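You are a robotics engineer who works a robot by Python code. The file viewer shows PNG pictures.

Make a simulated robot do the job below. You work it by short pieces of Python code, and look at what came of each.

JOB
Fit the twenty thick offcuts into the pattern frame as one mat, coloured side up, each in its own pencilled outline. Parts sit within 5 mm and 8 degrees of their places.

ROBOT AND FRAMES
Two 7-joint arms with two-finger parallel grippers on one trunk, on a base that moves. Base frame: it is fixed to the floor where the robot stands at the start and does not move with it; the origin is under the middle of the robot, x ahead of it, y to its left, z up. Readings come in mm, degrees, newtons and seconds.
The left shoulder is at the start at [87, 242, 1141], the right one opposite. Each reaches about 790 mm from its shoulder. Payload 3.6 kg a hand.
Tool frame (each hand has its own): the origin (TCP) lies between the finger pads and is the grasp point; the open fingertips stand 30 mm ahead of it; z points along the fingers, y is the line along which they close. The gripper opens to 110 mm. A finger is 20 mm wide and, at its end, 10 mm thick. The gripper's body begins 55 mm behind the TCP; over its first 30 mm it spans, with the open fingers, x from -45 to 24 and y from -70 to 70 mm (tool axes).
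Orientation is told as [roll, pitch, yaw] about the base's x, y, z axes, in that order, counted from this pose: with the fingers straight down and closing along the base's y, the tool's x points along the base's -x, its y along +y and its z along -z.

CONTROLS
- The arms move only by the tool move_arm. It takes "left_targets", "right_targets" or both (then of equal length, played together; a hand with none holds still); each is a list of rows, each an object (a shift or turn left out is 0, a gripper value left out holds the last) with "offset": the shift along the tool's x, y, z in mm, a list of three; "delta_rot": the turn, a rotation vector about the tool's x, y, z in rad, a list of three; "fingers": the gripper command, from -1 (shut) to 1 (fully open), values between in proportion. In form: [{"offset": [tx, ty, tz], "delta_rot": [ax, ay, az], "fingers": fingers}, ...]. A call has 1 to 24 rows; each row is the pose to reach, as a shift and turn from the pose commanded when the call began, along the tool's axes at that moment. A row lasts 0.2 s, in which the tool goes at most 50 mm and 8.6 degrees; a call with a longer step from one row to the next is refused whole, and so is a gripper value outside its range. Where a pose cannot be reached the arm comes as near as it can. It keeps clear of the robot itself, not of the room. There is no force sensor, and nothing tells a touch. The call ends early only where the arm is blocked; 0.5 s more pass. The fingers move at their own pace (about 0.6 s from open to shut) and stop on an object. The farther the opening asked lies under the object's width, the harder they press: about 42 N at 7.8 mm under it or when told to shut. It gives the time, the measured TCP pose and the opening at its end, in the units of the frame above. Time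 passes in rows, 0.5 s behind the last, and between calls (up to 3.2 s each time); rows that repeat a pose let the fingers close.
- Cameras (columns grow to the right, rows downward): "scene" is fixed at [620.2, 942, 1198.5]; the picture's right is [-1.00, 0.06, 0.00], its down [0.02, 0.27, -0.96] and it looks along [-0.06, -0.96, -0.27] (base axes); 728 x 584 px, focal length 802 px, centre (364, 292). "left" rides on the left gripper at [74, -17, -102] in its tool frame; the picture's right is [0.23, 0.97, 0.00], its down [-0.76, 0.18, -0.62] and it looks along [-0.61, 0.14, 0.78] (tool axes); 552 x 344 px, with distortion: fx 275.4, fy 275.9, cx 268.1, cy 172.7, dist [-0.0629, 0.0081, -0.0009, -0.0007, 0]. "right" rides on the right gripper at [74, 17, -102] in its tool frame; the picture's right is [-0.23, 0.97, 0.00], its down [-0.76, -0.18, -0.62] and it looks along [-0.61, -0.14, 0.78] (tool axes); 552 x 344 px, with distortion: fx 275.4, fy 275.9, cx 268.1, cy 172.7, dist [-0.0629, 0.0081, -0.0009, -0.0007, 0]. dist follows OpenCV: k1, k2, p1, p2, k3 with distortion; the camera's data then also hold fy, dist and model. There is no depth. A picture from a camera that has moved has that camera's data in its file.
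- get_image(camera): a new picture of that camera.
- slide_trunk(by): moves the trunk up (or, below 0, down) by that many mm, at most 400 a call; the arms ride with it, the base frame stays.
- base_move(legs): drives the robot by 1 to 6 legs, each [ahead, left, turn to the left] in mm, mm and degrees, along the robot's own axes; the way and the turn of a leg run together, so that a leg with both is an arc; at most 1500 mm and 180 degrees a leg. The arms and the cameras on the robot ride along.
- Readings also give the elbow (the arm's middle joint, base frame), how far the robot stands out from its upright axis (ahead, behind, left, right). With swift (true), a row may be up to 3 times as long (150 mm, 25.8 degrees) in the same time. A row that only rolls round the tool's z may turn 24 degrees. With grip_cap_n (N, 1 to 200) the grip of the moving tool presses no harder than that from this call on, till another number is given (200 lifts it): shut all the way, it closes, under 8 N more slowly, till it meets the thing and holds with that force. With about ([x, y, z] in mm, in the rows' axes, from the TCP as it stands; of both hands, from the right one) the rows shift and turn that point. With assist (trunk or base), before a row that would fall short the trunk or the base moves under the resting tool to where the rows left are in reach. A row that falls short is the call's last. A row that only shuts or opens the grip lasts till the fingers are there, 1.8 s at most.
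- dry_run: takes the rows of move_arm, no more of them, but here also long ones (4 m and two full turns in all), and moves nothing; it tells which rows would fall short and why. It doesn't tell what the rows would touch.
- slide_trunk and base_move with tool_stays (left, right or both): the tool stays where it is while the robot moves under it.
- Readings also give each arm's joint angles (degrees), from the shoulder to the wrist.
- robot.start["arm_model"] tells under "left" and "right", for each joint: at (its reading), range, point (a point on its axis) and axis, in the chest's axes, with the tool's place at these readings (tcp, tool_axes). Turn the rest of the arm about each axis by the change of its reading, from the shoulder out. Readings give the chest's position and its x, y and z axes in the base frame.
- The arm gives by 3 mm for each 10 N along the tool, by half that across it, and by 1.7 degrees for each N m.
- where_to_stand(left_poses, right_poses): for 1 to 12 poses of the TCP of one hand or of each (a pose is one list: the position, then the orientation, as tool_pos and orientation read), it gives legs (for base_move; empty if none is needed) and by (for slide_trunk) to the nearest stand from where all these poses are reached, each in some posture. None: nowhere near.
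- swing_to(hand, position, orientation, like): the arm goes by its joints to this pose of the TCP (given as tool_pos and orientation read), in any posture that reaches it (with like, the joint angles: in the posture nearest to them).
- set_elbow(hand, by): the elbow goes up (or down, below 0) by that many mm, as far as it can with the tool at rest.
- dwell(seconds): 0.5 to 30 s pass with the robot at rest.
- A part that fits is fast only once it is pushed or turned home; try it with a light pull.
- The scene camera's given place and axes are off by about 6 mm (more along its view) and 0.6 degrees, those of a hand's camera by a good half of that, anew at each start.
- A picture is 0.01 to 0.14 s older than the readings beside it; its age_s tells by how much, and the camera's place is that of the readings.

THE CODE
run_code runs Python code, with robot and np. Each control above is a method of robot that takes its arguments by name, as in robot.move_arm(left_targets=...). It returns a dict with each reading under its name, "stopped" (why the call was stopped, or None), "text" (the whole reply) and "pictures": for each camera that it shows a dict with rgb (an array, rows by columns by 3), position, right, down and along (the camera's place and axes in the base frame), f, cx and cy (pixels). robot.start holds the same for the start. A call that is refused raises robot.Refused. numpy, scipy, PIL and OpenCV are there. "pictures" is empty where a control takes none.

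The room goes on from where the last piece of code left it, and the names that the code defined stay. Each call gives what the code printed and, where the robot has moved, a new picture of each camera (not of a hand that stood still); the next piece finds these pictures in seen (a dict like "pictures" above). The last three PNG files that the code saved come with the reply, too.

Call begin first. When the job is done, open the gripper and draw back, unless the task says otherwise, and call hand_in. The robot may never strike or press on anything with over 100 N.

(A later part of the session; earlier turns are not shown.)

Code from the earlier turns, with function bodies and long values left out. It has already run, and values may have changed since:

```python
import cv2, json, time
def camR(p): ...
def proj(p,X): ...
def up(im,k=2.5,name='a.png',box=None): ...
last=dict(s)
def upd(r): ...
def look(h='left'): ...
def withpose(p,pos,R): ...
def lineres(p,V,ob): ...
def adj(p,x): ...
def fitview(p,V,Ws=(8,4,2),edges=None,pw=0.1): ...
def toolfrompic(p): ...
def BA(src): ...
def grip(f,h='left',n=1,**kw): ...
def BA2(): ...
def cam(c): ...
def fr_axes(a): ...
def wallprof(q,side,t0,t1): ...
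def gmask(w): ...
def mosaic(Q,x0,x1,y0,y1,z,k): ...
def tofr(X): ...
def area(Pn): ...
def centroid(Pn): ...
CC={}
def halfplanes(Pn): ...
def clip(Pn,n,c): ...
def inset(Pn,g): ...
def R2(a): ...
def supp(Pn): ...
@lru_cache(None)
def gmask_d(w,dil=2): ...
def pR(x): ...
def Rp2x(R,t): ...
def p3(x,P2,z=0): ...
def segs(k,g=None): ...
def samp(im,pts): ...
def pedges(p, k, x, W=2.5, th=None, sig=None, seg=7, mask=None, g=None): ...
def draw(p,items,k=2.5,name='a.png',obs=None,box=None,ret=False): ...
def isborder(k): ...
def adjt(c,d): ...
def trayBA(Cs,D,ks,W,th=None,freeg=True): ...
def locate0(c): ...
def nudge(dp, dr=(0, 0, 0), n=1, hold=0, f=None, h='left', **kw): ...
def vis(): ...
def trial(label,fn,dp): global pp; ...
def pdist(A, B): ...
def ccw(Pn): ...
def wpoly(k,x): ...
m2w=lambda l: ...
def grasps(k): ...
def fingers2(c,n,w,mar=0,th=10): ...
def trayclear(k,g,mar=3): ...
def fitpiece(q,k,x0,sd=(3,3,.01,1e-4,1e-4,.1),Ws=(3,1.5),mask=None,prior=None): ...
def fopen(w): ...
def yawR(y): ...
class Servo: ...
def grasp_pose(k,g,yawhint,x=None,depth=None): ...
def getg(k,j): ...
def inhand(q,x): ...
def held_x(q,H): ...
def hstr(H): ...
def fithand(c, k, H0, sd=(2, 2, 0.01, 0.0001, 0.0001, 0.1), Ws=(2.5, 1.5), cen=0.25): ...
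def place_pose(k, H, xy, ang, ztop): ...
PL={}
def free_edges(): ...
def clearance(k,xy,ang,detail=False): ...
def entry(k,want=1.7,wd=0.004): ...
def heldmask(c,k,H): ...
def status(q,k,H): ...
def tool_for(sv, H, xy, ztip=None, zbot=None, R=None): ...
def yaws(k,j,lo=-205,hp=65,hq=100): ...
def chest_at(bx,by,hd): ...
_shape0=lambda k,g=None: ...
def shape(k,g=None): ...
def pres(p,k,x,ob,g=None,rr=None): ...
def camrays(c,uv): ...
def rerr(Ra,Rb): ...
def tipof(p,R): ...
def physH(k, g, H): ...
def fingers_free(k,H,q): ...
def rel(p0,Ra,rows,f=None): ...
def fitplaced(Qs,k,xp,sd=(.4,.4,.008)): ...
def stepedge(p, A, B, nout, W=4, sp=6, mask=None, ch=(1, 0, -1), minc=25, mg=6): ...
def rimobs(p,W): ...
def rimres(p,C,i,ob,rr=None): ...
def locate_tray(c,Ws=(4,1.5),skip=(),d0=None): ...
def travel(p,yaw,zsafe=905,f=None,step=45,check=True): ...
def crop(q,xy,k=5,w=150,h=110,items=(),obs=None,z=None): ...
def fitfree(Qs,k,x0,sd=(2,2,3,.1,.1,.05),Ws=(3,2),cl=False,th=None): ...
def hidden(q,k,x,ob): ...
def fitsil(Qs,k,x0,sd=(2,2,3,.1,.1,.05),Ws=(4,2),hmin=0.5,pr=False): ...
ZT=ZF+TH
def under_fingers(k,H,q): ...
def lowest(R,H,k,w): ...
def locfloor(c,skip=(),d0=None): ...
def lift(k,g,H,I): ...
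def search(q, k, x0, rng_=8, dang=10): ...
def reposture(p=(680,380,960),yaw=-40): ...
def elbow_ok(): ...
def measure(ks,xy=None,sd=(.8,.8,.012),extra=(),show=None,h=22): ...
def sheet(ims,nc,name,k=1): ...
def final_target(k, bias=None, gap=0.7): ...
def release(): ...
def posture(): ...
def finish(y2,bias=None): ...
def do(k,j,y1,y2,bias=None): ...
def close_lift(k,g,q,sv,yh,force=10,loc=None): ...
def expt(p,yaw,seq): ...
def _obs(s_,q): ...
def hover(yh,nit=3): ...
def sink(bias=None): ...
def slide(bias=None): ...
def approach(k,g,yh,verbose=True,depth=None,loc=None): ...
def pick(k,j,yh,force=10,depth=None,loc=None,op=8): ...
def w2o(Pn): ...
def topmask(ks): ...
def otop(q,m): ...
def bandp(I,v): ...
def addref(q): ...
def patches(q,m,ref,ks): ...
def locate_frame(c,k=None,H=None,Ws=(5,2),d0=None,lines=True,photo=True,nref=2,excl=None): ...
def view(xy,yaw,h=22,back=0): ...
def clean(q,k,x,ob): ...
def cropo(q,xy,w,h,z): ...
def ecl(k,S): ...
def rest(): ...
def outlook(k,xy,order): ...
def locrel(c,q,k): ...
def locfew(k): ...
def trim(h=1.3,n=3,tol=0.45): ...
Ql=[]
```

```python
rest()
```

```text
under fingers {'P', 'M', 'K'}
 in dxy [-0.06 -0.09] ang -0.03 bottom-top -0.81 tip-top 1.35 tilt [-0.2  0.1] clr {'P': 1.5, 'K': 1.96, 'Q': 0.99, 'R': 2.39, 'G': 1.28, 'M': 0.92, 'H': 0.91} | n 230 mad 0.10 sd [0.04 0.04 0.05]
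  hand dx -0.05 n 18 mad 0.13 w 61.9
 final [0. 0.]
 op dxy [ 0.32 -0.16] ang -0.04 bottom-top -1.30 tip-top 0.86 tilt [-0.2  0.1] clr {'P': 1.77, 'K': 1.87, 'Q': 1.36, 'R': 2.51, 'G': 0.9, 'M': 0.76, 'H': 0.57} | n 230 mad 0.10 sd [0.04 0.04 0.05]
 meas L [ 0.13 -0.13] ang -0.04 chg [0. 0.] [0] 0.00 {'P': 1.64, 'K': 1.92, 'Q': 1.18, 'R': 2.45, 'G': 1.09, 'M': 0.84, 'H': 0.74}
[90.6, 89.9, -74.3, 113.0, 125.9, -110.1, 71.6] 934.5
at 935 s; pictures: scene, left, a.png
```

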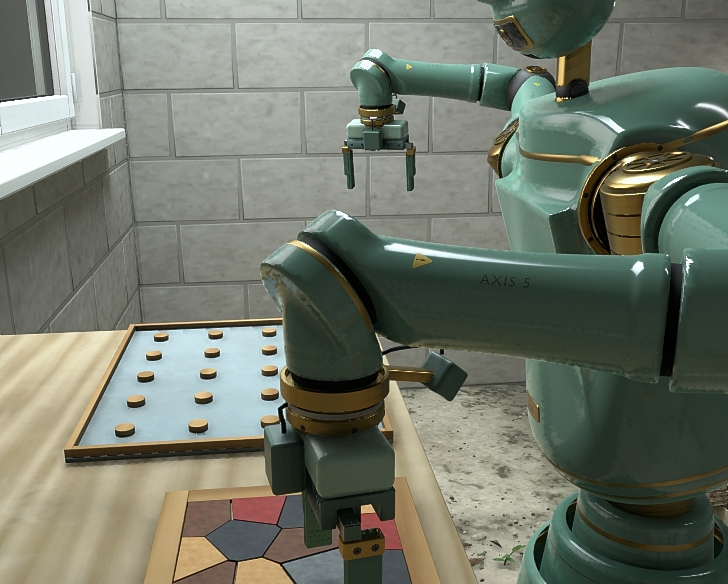

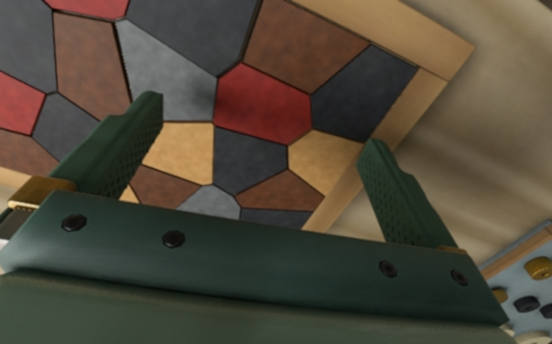

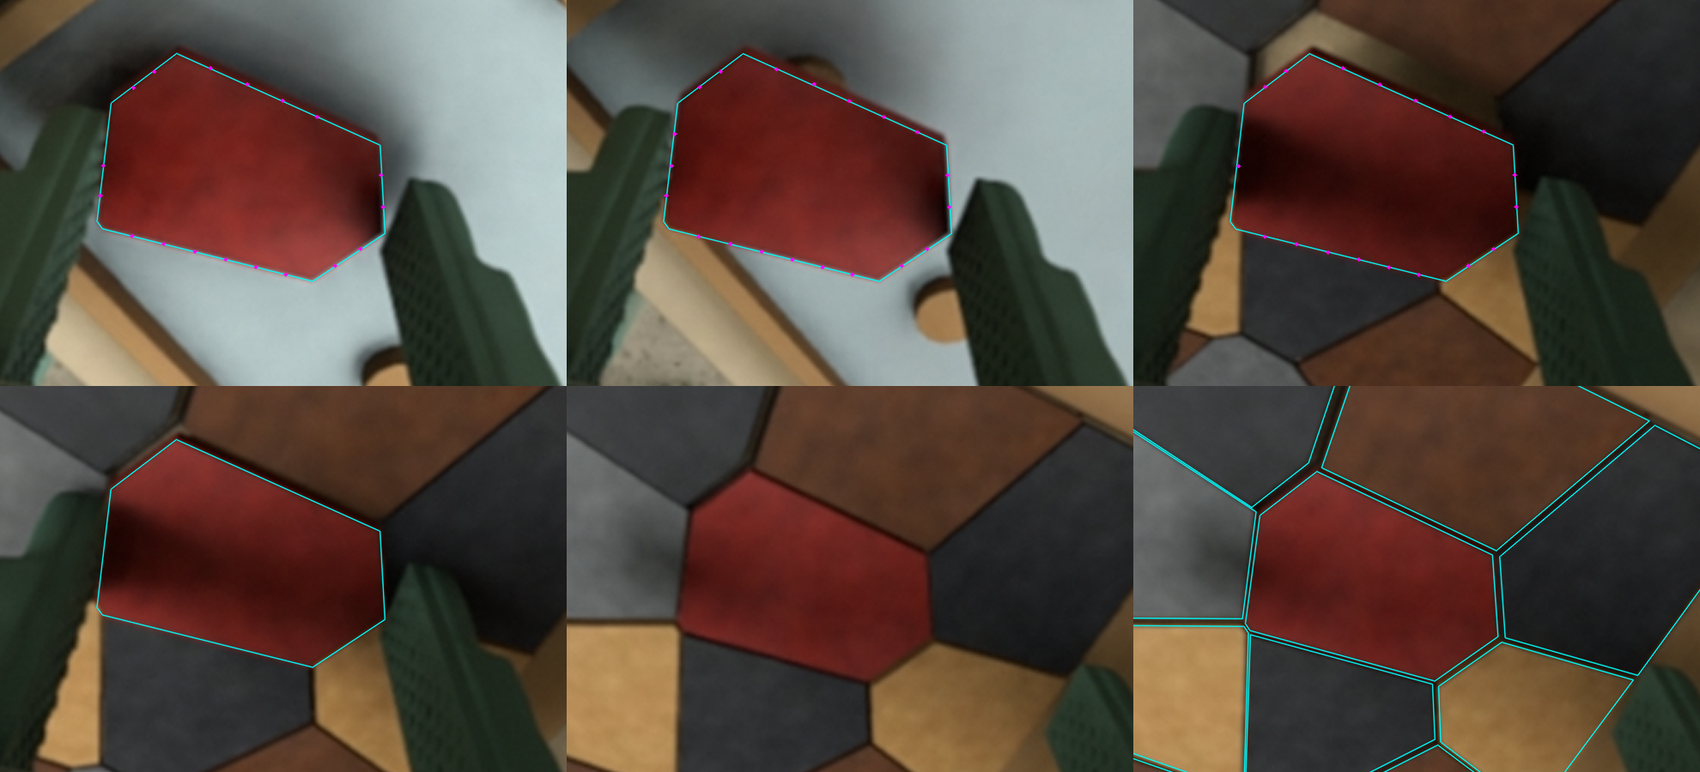

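```python
Qf=[]
for xy,y in [((620,490),0),((700,490),0),((700,410),0),((620,410),0),((620,330),0),((700,330),0),((690,330),-90),((690,420),-90),((690,500),-90),((610,500),-90),((610,420),-90),((610,330),-90),((600,330),-180),((600,410),-180),((600,490),-180),((690,490),-180),((690,410),-180),((690,330),-180)]:
    travel([xy[0],xy[1],ZT+30+35],y,zsafe=ZT+30+35,f=1); q=locate_frame(look(),lines=False); q['yaw']=y; Qf.append(q); print(xy,y,q['n'],np.round(q['sd'],2),'%.2f'%q['mad'])
im=mosaic(Qf,520,778,255,574,ZT,4); from PIL import Image
Image.fromarray(im).save('a.png')
im2=im.copy()
for k in CC:
    P=shape(k)+CC[k]; pts=np.c_[(574-P[:,1])*4,(778-P[:,0])*4]-0.5
    cv2.polylines(im2,[np.round(pts*16).astype(np.int32)],True,(0,255,255),1,cv2.LINE_AA,4); cv2.putText(im2,k,(int((574-CC[k][1])*4)-8,int((778-CC[k][0])*4)+8),cv2.FONT_HERSHEY_SIMPLEX,.8,(255,255,255),2)
Image.fromarray(im2).save('b.png')
for k in sorted(PL): print(k,np.round(PL[k][:2]-CC[k],1),round(np.degrees(PL[k][5]),1),end=' | ')
```

```text
(620, 490) 0 297 [0.05 0.06 0.07] 0.11
(700, 490) 0 181 [0.11 0.07 0.08] 0.13
(700, 410) 0 251 [0.1  0.07 0.09] 0.13
(620, 410) 0 313 [0.05 0.05 0.04] 0.10
(620, 330) 0 291 [0.06 0.05 0.06] 0.09
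(700, 330) 0 216 [0.08 0.05 0.08] 0.07
(690, 330) -90 58 [0.12 0.19 0.19] 0.16
(690, 420) -90 231 [0.07 0.06 0.08] 0.10
(690, 500) -90 218 [0.08 0.08 0.09] 0.11
(610, 500) -90 227 [0.08 0.07 0.08] 0.09
(610, 420) -90 255 [0.06 0.06 0.07] 0.10
(610, 330) -90 115 [0.09 0.1  0.09] 0.08
(600, 330) -180 152 [0.11 0.07 0.09] 0.09
(600, 410) -180 236 [0.08 0.07 0.05] 0.14
(600, 490) -180 212 [0.08 0.05 0.08] 0.08
(690, 490) -180 248 [0.06 0.06 0.08] 0.11
(690, 410) -180 218 [0.05 0.06 0.04] 0.10
(690, 330) -180 252 [0.06 0.06 0.06] 0.09
A [ 0.3 -0.2] 0.2 | B [-0.2 -0. ] -0.2 | C [0.4 0.7] 0.2 | D [-0.4 -1. ] -0.2 | E [-0.7  0.3] -0.3 | F [0.4 0.3] 0.2 | G [-0.1 -0.4] -0.0 | H [-0.1  0.6] 0.1 | I [-0.2 -0.5] -0.1 | J [-1.  -0.1] -0.2 | K [0.6 0.3] 0.0 | L [ 0.1 -0.1] -0.0 | M [-0.7  0.2] 0.2 | N [-0.2 -0.2] 0.3 | O [-0.5  0.3] -0.0 | P [0.4 0.4] 0.3 | Q [0.3 0.2] 0.1 | R [ 0.1 -1.3] 0.0 | S [-0.5 -0.5] 0.1 | T [ 0.7 -0.1] -0.2 |
at 957 s; pictures: scene, left, a.png, b.png
```

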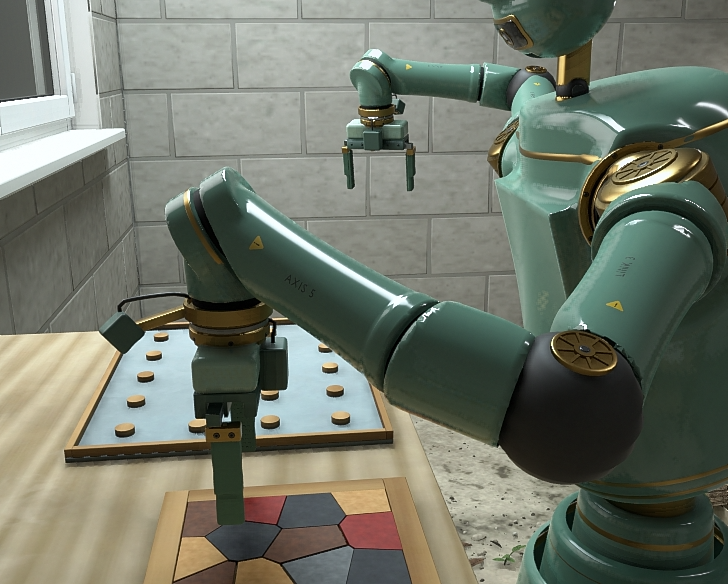

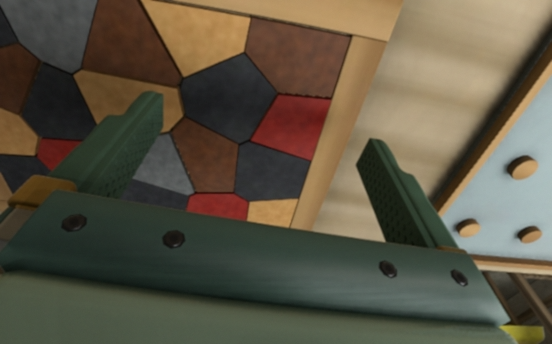

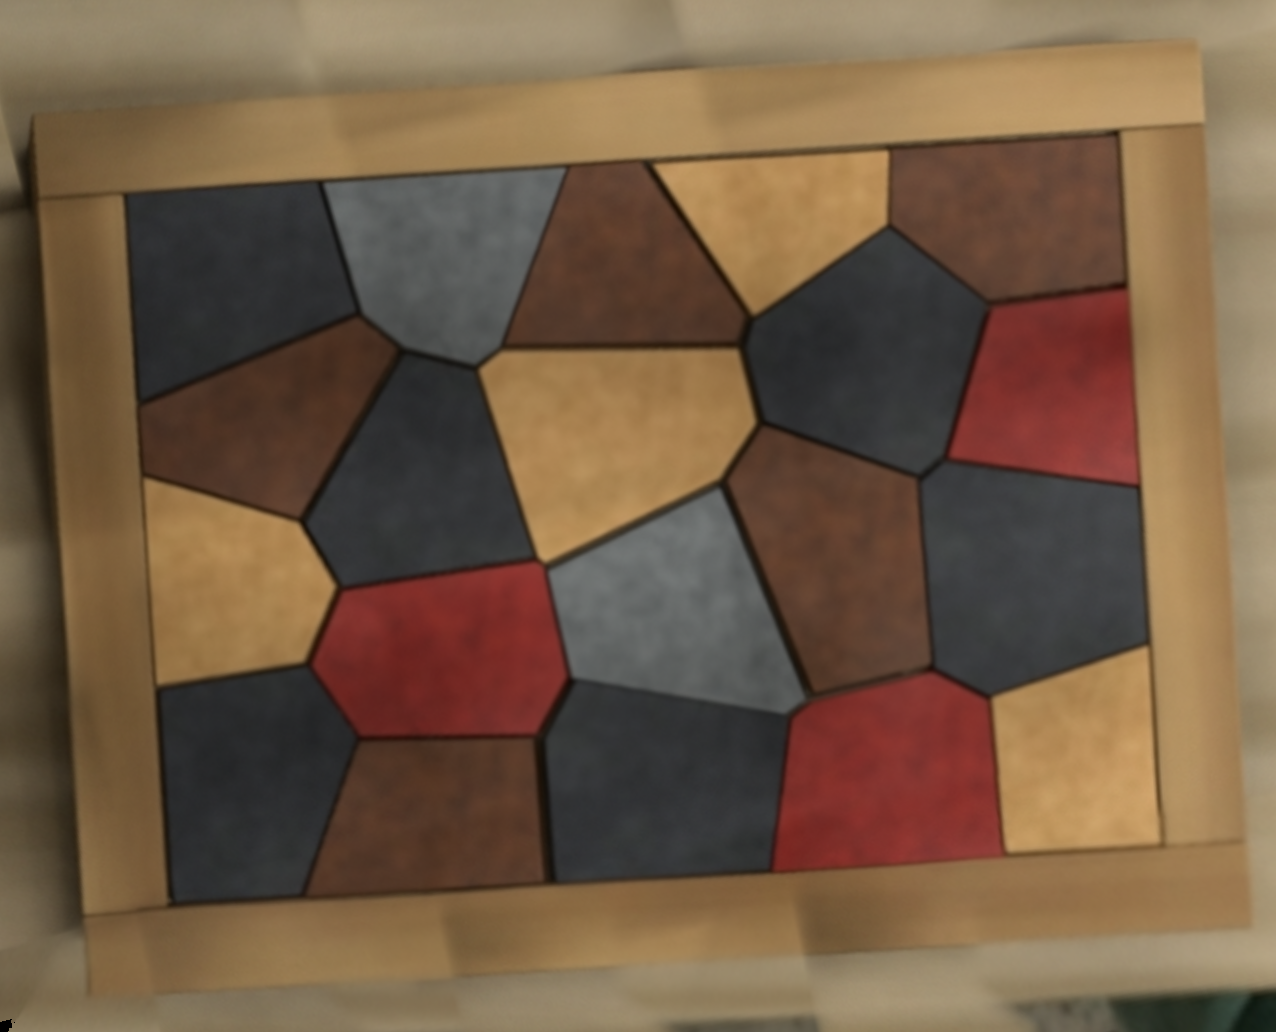

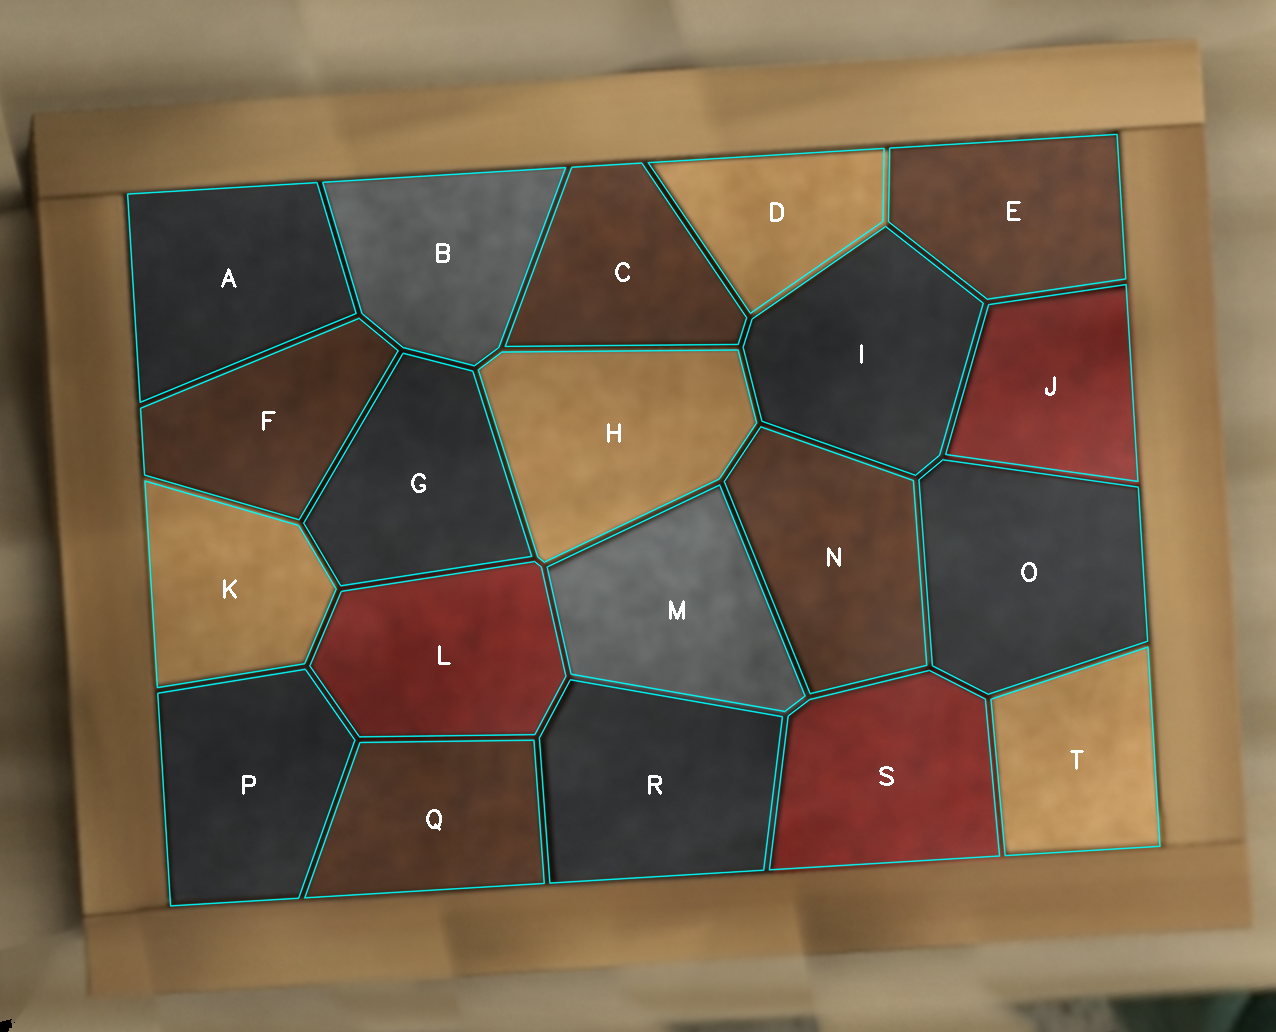

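```python
GM=cv2.dilate((gmask(110)>0).astype(np.uint8),np.ones((9,9),np.uint8))
Gs=[cv2.GaussianBlur(np.log(q['rgb'].astype(np.float32)+10),(0,0),0.6) for q in Qf]
gx,gy=np.meshgrid(np.arange(-5,5.1,.5),np.arange(-5,5.1,.5)); 
def height(xy):
    zs=np.arange(-3,6.01,.25); use=[]
    for q,G in zip(Qf,Gs):
        P=np.c_[gx.ravel()+xy[0],gy.ravel()+xy[1],np.full(gx.size,ZT)]; cz=(P-q['position'])@camR(q)
        if cz[:,2].min()<20 or np.abs(cz[:,:2]/cz[:,2:]).max()>1.1 or np.linalg.norm(cz[0])>260: continue
        uv=proj(q,P)
        if uv.min()<10 or uv[:,0].max()>541 or uv[:,1].max()>333 or GM[uv[:,1].astype(int),uv[:,0].astype(int)].any(): continue
        use.append((q,G))
    if len({q['yaw'] for q,G in use})<2: return np.nan,len(use)
    sc=[]
    for z in zs:
        P=np.c_[gx.ravel()+xy[0],gy.ravel()+xy[1],np.full(gx.size,ZT+z)]; A=[]
        for q,G in use:
            uv=proj(q,P).astype(np.float32); a=cv2.remap(G,uv[:,0].reshape(gx.shape),uv[:,1].reshape(gx.shape),cv2.INTER_LINEAR); a=a-a.mean((0,1)); A.append(a.ravel()/np.linalg.norm(a))
        sc.append(np.linalg.norm(np.mean(A,0)))
    return zs[int(np.argmax(sc))],len(use)
allh=[]
for k in sorted(PL):
    P=wpoly(k,PL[k]); c=P.mean(0); hs=[height(p+(c-p)/np.linalg.norm(c-p)*2.5)[0] for p in P]; allh+=hs; print(k,hs)
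print(np.nanmin(allh),np.nanmax(allh),np.isnan(allh).sum())
sheet([up(Qf[i]['rgb'][:230,60:480],2) if False else cv2.resize(Qf[i]['rgb'][:230,60:480],None,fx=2,fy=2,interpolation=cv2.INTER_CUBIC) for i in (0,4,7,10,13,16)],2,'a.png')
```

```text
A [np.float64(-0.5), np.float64(0.5), np.float64(-0.25), np.float64(-1.25)]
B [np.float64(0.5), np.float64(0.5), np.float64(0.5), np.float64(0.5), np.float64(-0.5), np.float64(0.25)]
C [np.float64(0.25), np.float64(0.5), np.float64(0.5), np.float64(-0.5), np.float64(-0.75)]
D [np.float64(0.25), np.float64(0.25), np.float64(-0.25), np.float64(0.0)]
E [np.float64(0.25), np.float64(0.5), np.float64(0.25), np.float64(-1.0), np.float64(-0.5)]
F [np.float64(-0.25), np.float64(0.25), np.float64(0.5), np.float64(0.5), np.float64(-0.5)]
G [np.float64(0.0), np.float64(0.0), np.float64(0.5), np.float64(0.5), np.float64(0.5)]
H [np.float64(0.25), np.float64(0.25), np.float64(0.25), np.float64(0.25), np.float64(0.25), np.float64(0.25), np.float64(0.5)]
I [np.float64(0.0), np.float64(-0.25), np.float64(0.5), np.float64(0.5), np.float64(0.5), np.float64(0.25), np.float64(0.25)]
J [np.float64(0.5), np.float64(0.25), np.float64(0.5), np.float64(0.5)]
K [np.float64(0.0), np.float64(0.25), np.float64(0.0), np.float64(0.25), np.float64(0.0)]
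L [np.float64(0.0), np.float64(0.5), np.float64(0.25), np.float64(0.5), np.float64(0.5), np.float64(0.5), np.float64(0.0)]
M [np.float64(0.5), np.float64(0.5), np.float64(0.0), np.float64(0.0), np.float64(0.5)]
N [np.float64(0.0), np.float64(0.5), np.float64(0.25), np.float64(0.0), np.float64(0.0)]
O [np.float64(0.5), np.float64(0.25), np.float64(0.0), np.float64(0.25), np.float64(0.5), np.float64(0.5)]
P [np.float64(-1.0), np.float64(0.25), np.float64(0.5), np.float64(0.25), np.float64(-0.25)]
Q [np.float64(0.0), np.float64(0.0), np.float64(0.5), np.float64(0.5)]
R [np.float64(-0.25), np.float64(-0.25), np.float64(0.75), np.float64(0.5), np.float64(0.25)]
S [np.float64(-0.25), np.float64(0.25), np.float64(0.5), np.float64(0.75), np.float64(0.25), np.float64(0.75)]
T [np.float64(1.0), np.float64(1.0), np.float64(0.25), np.float64(0.25)]
-1.25 1.0 0
at 957 s; pictures: a.png
```

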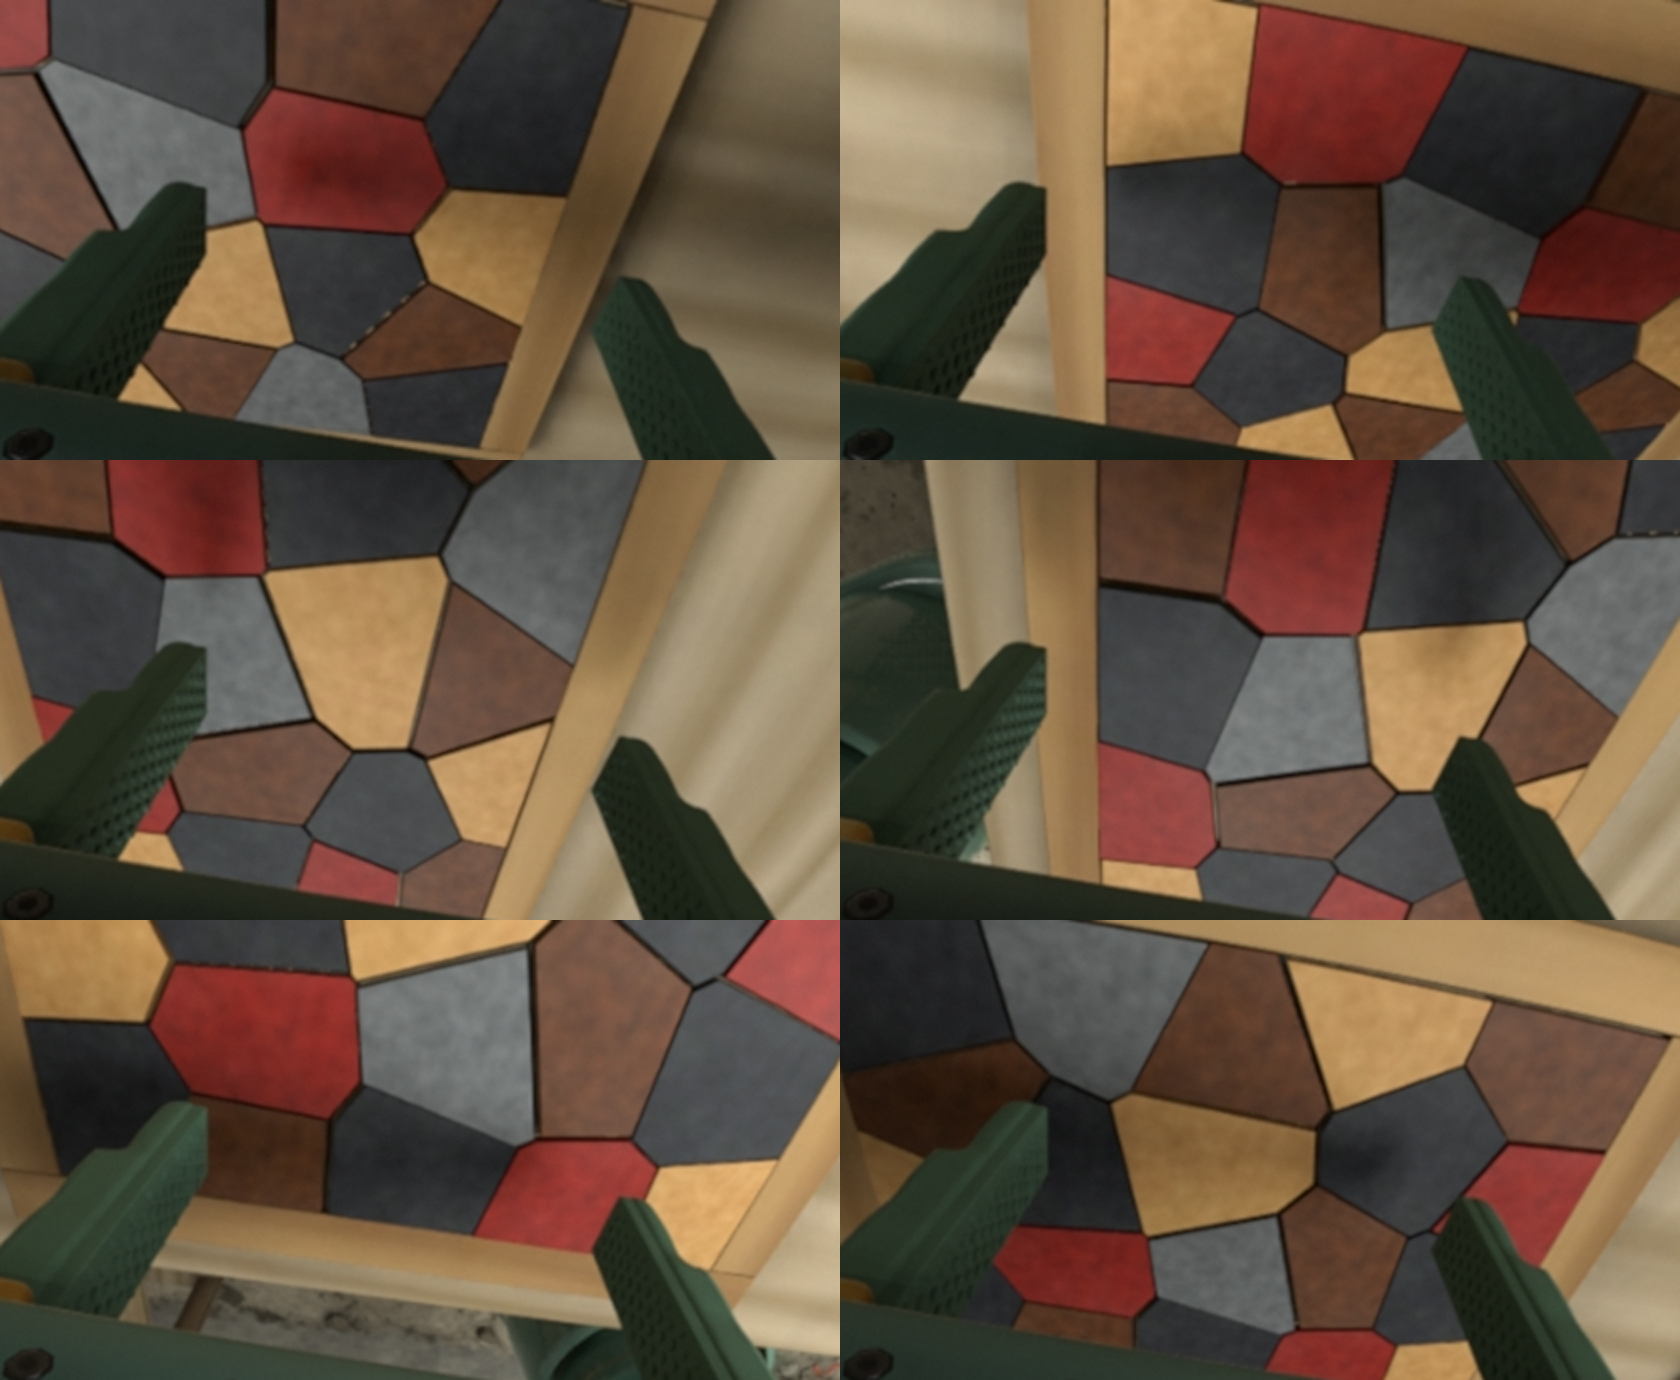

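```python
travel([660,400,1000],-60,f=1); travel([600,330,1050],-90,f=1)
upd(robot.dwell(seconds=2)); c=look(); print(last['left_tool_pos'],last['left_gripper_width'],last['right_tool_pos'],last['right_gripper_width'])
Image.fromarray(cv2.resize(c['rgb'],None,fx=3,fy=3,interpolation=cv2.INTER_CUBIC)).save('a.png')
```

```text
[602.0, 329.0, 1050.7] 109.7 [507.6, -621.3, 998.5] 109.9
at 964 s; pictures: scene, left, a.png
```

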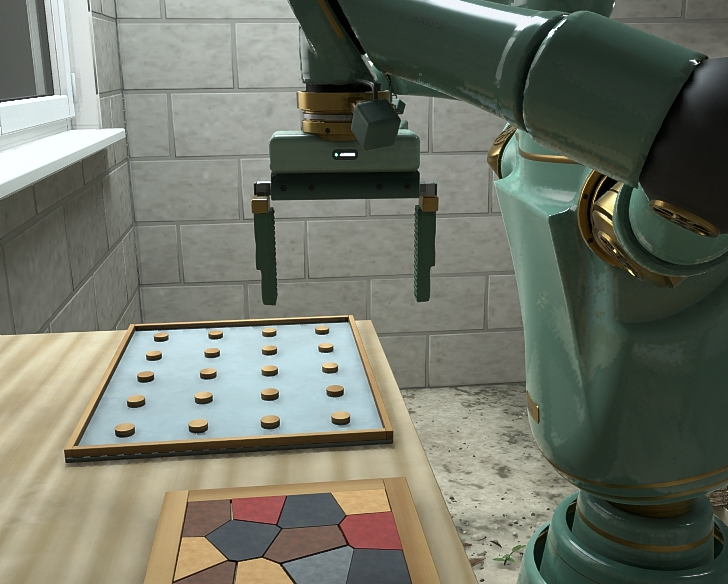

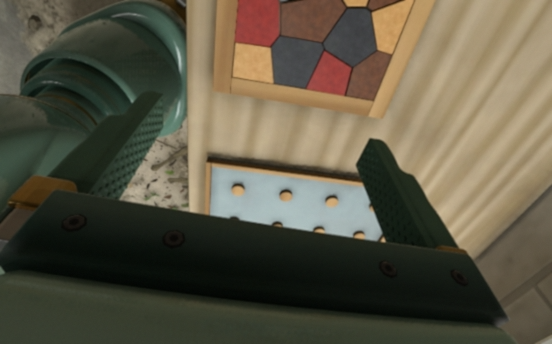

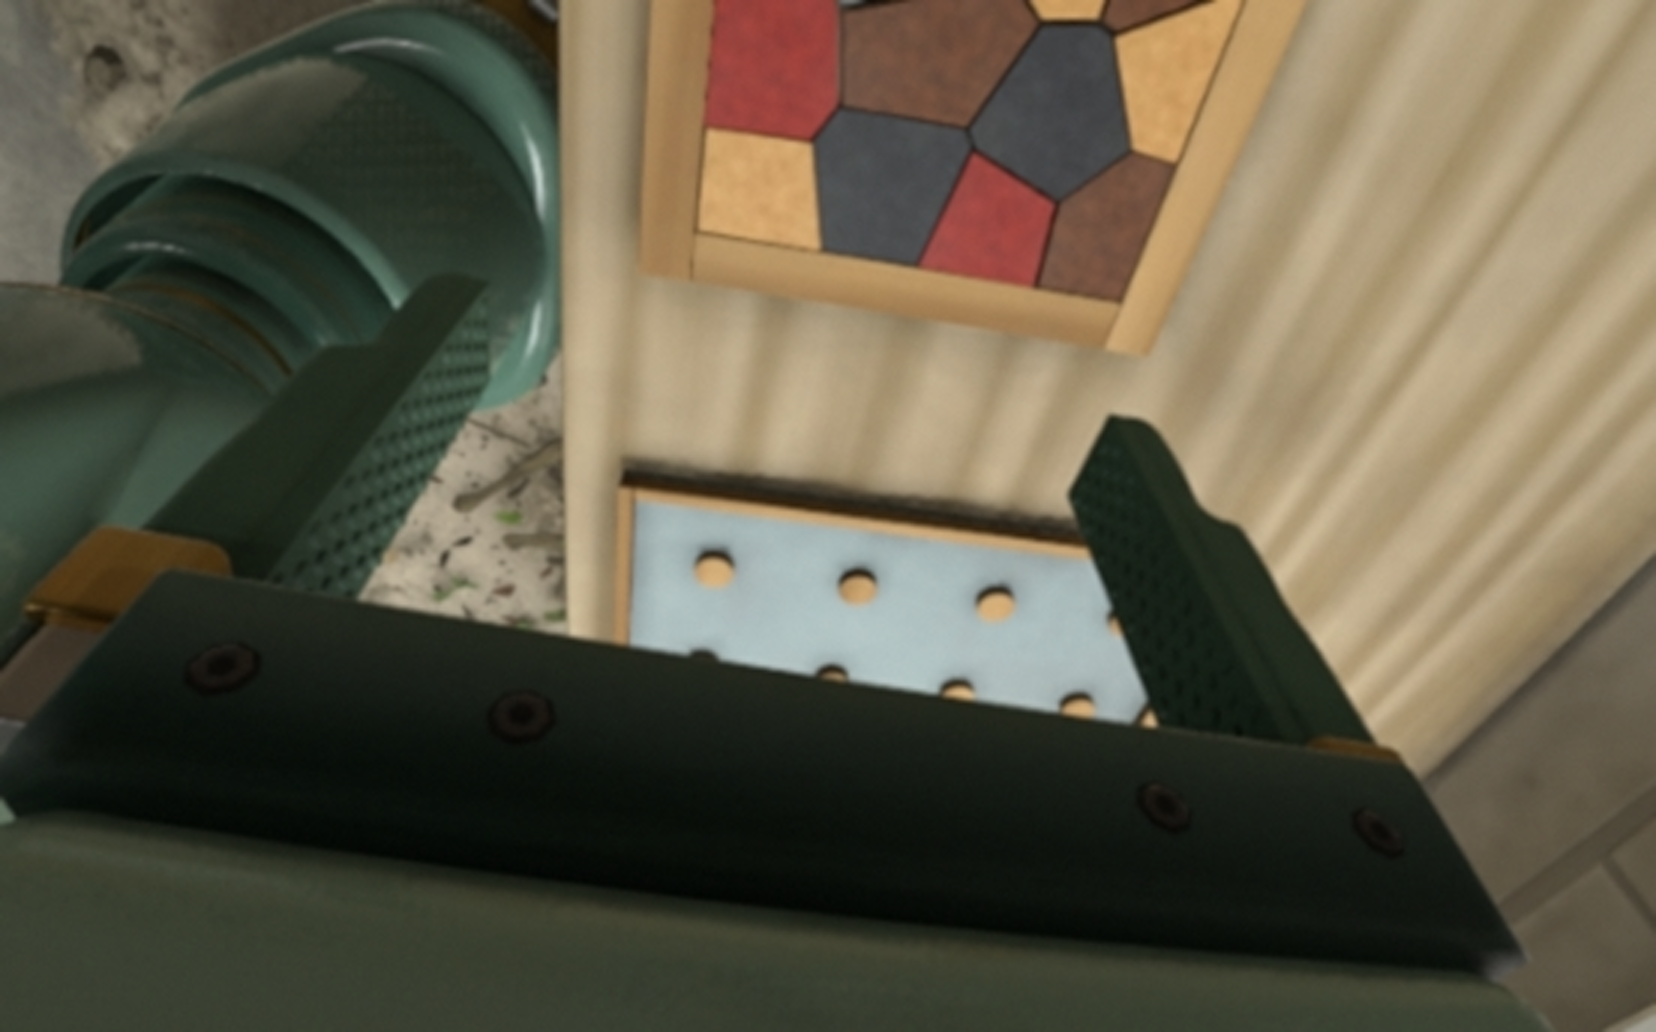

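Request:
hand_in()

```text
Handed in.
```

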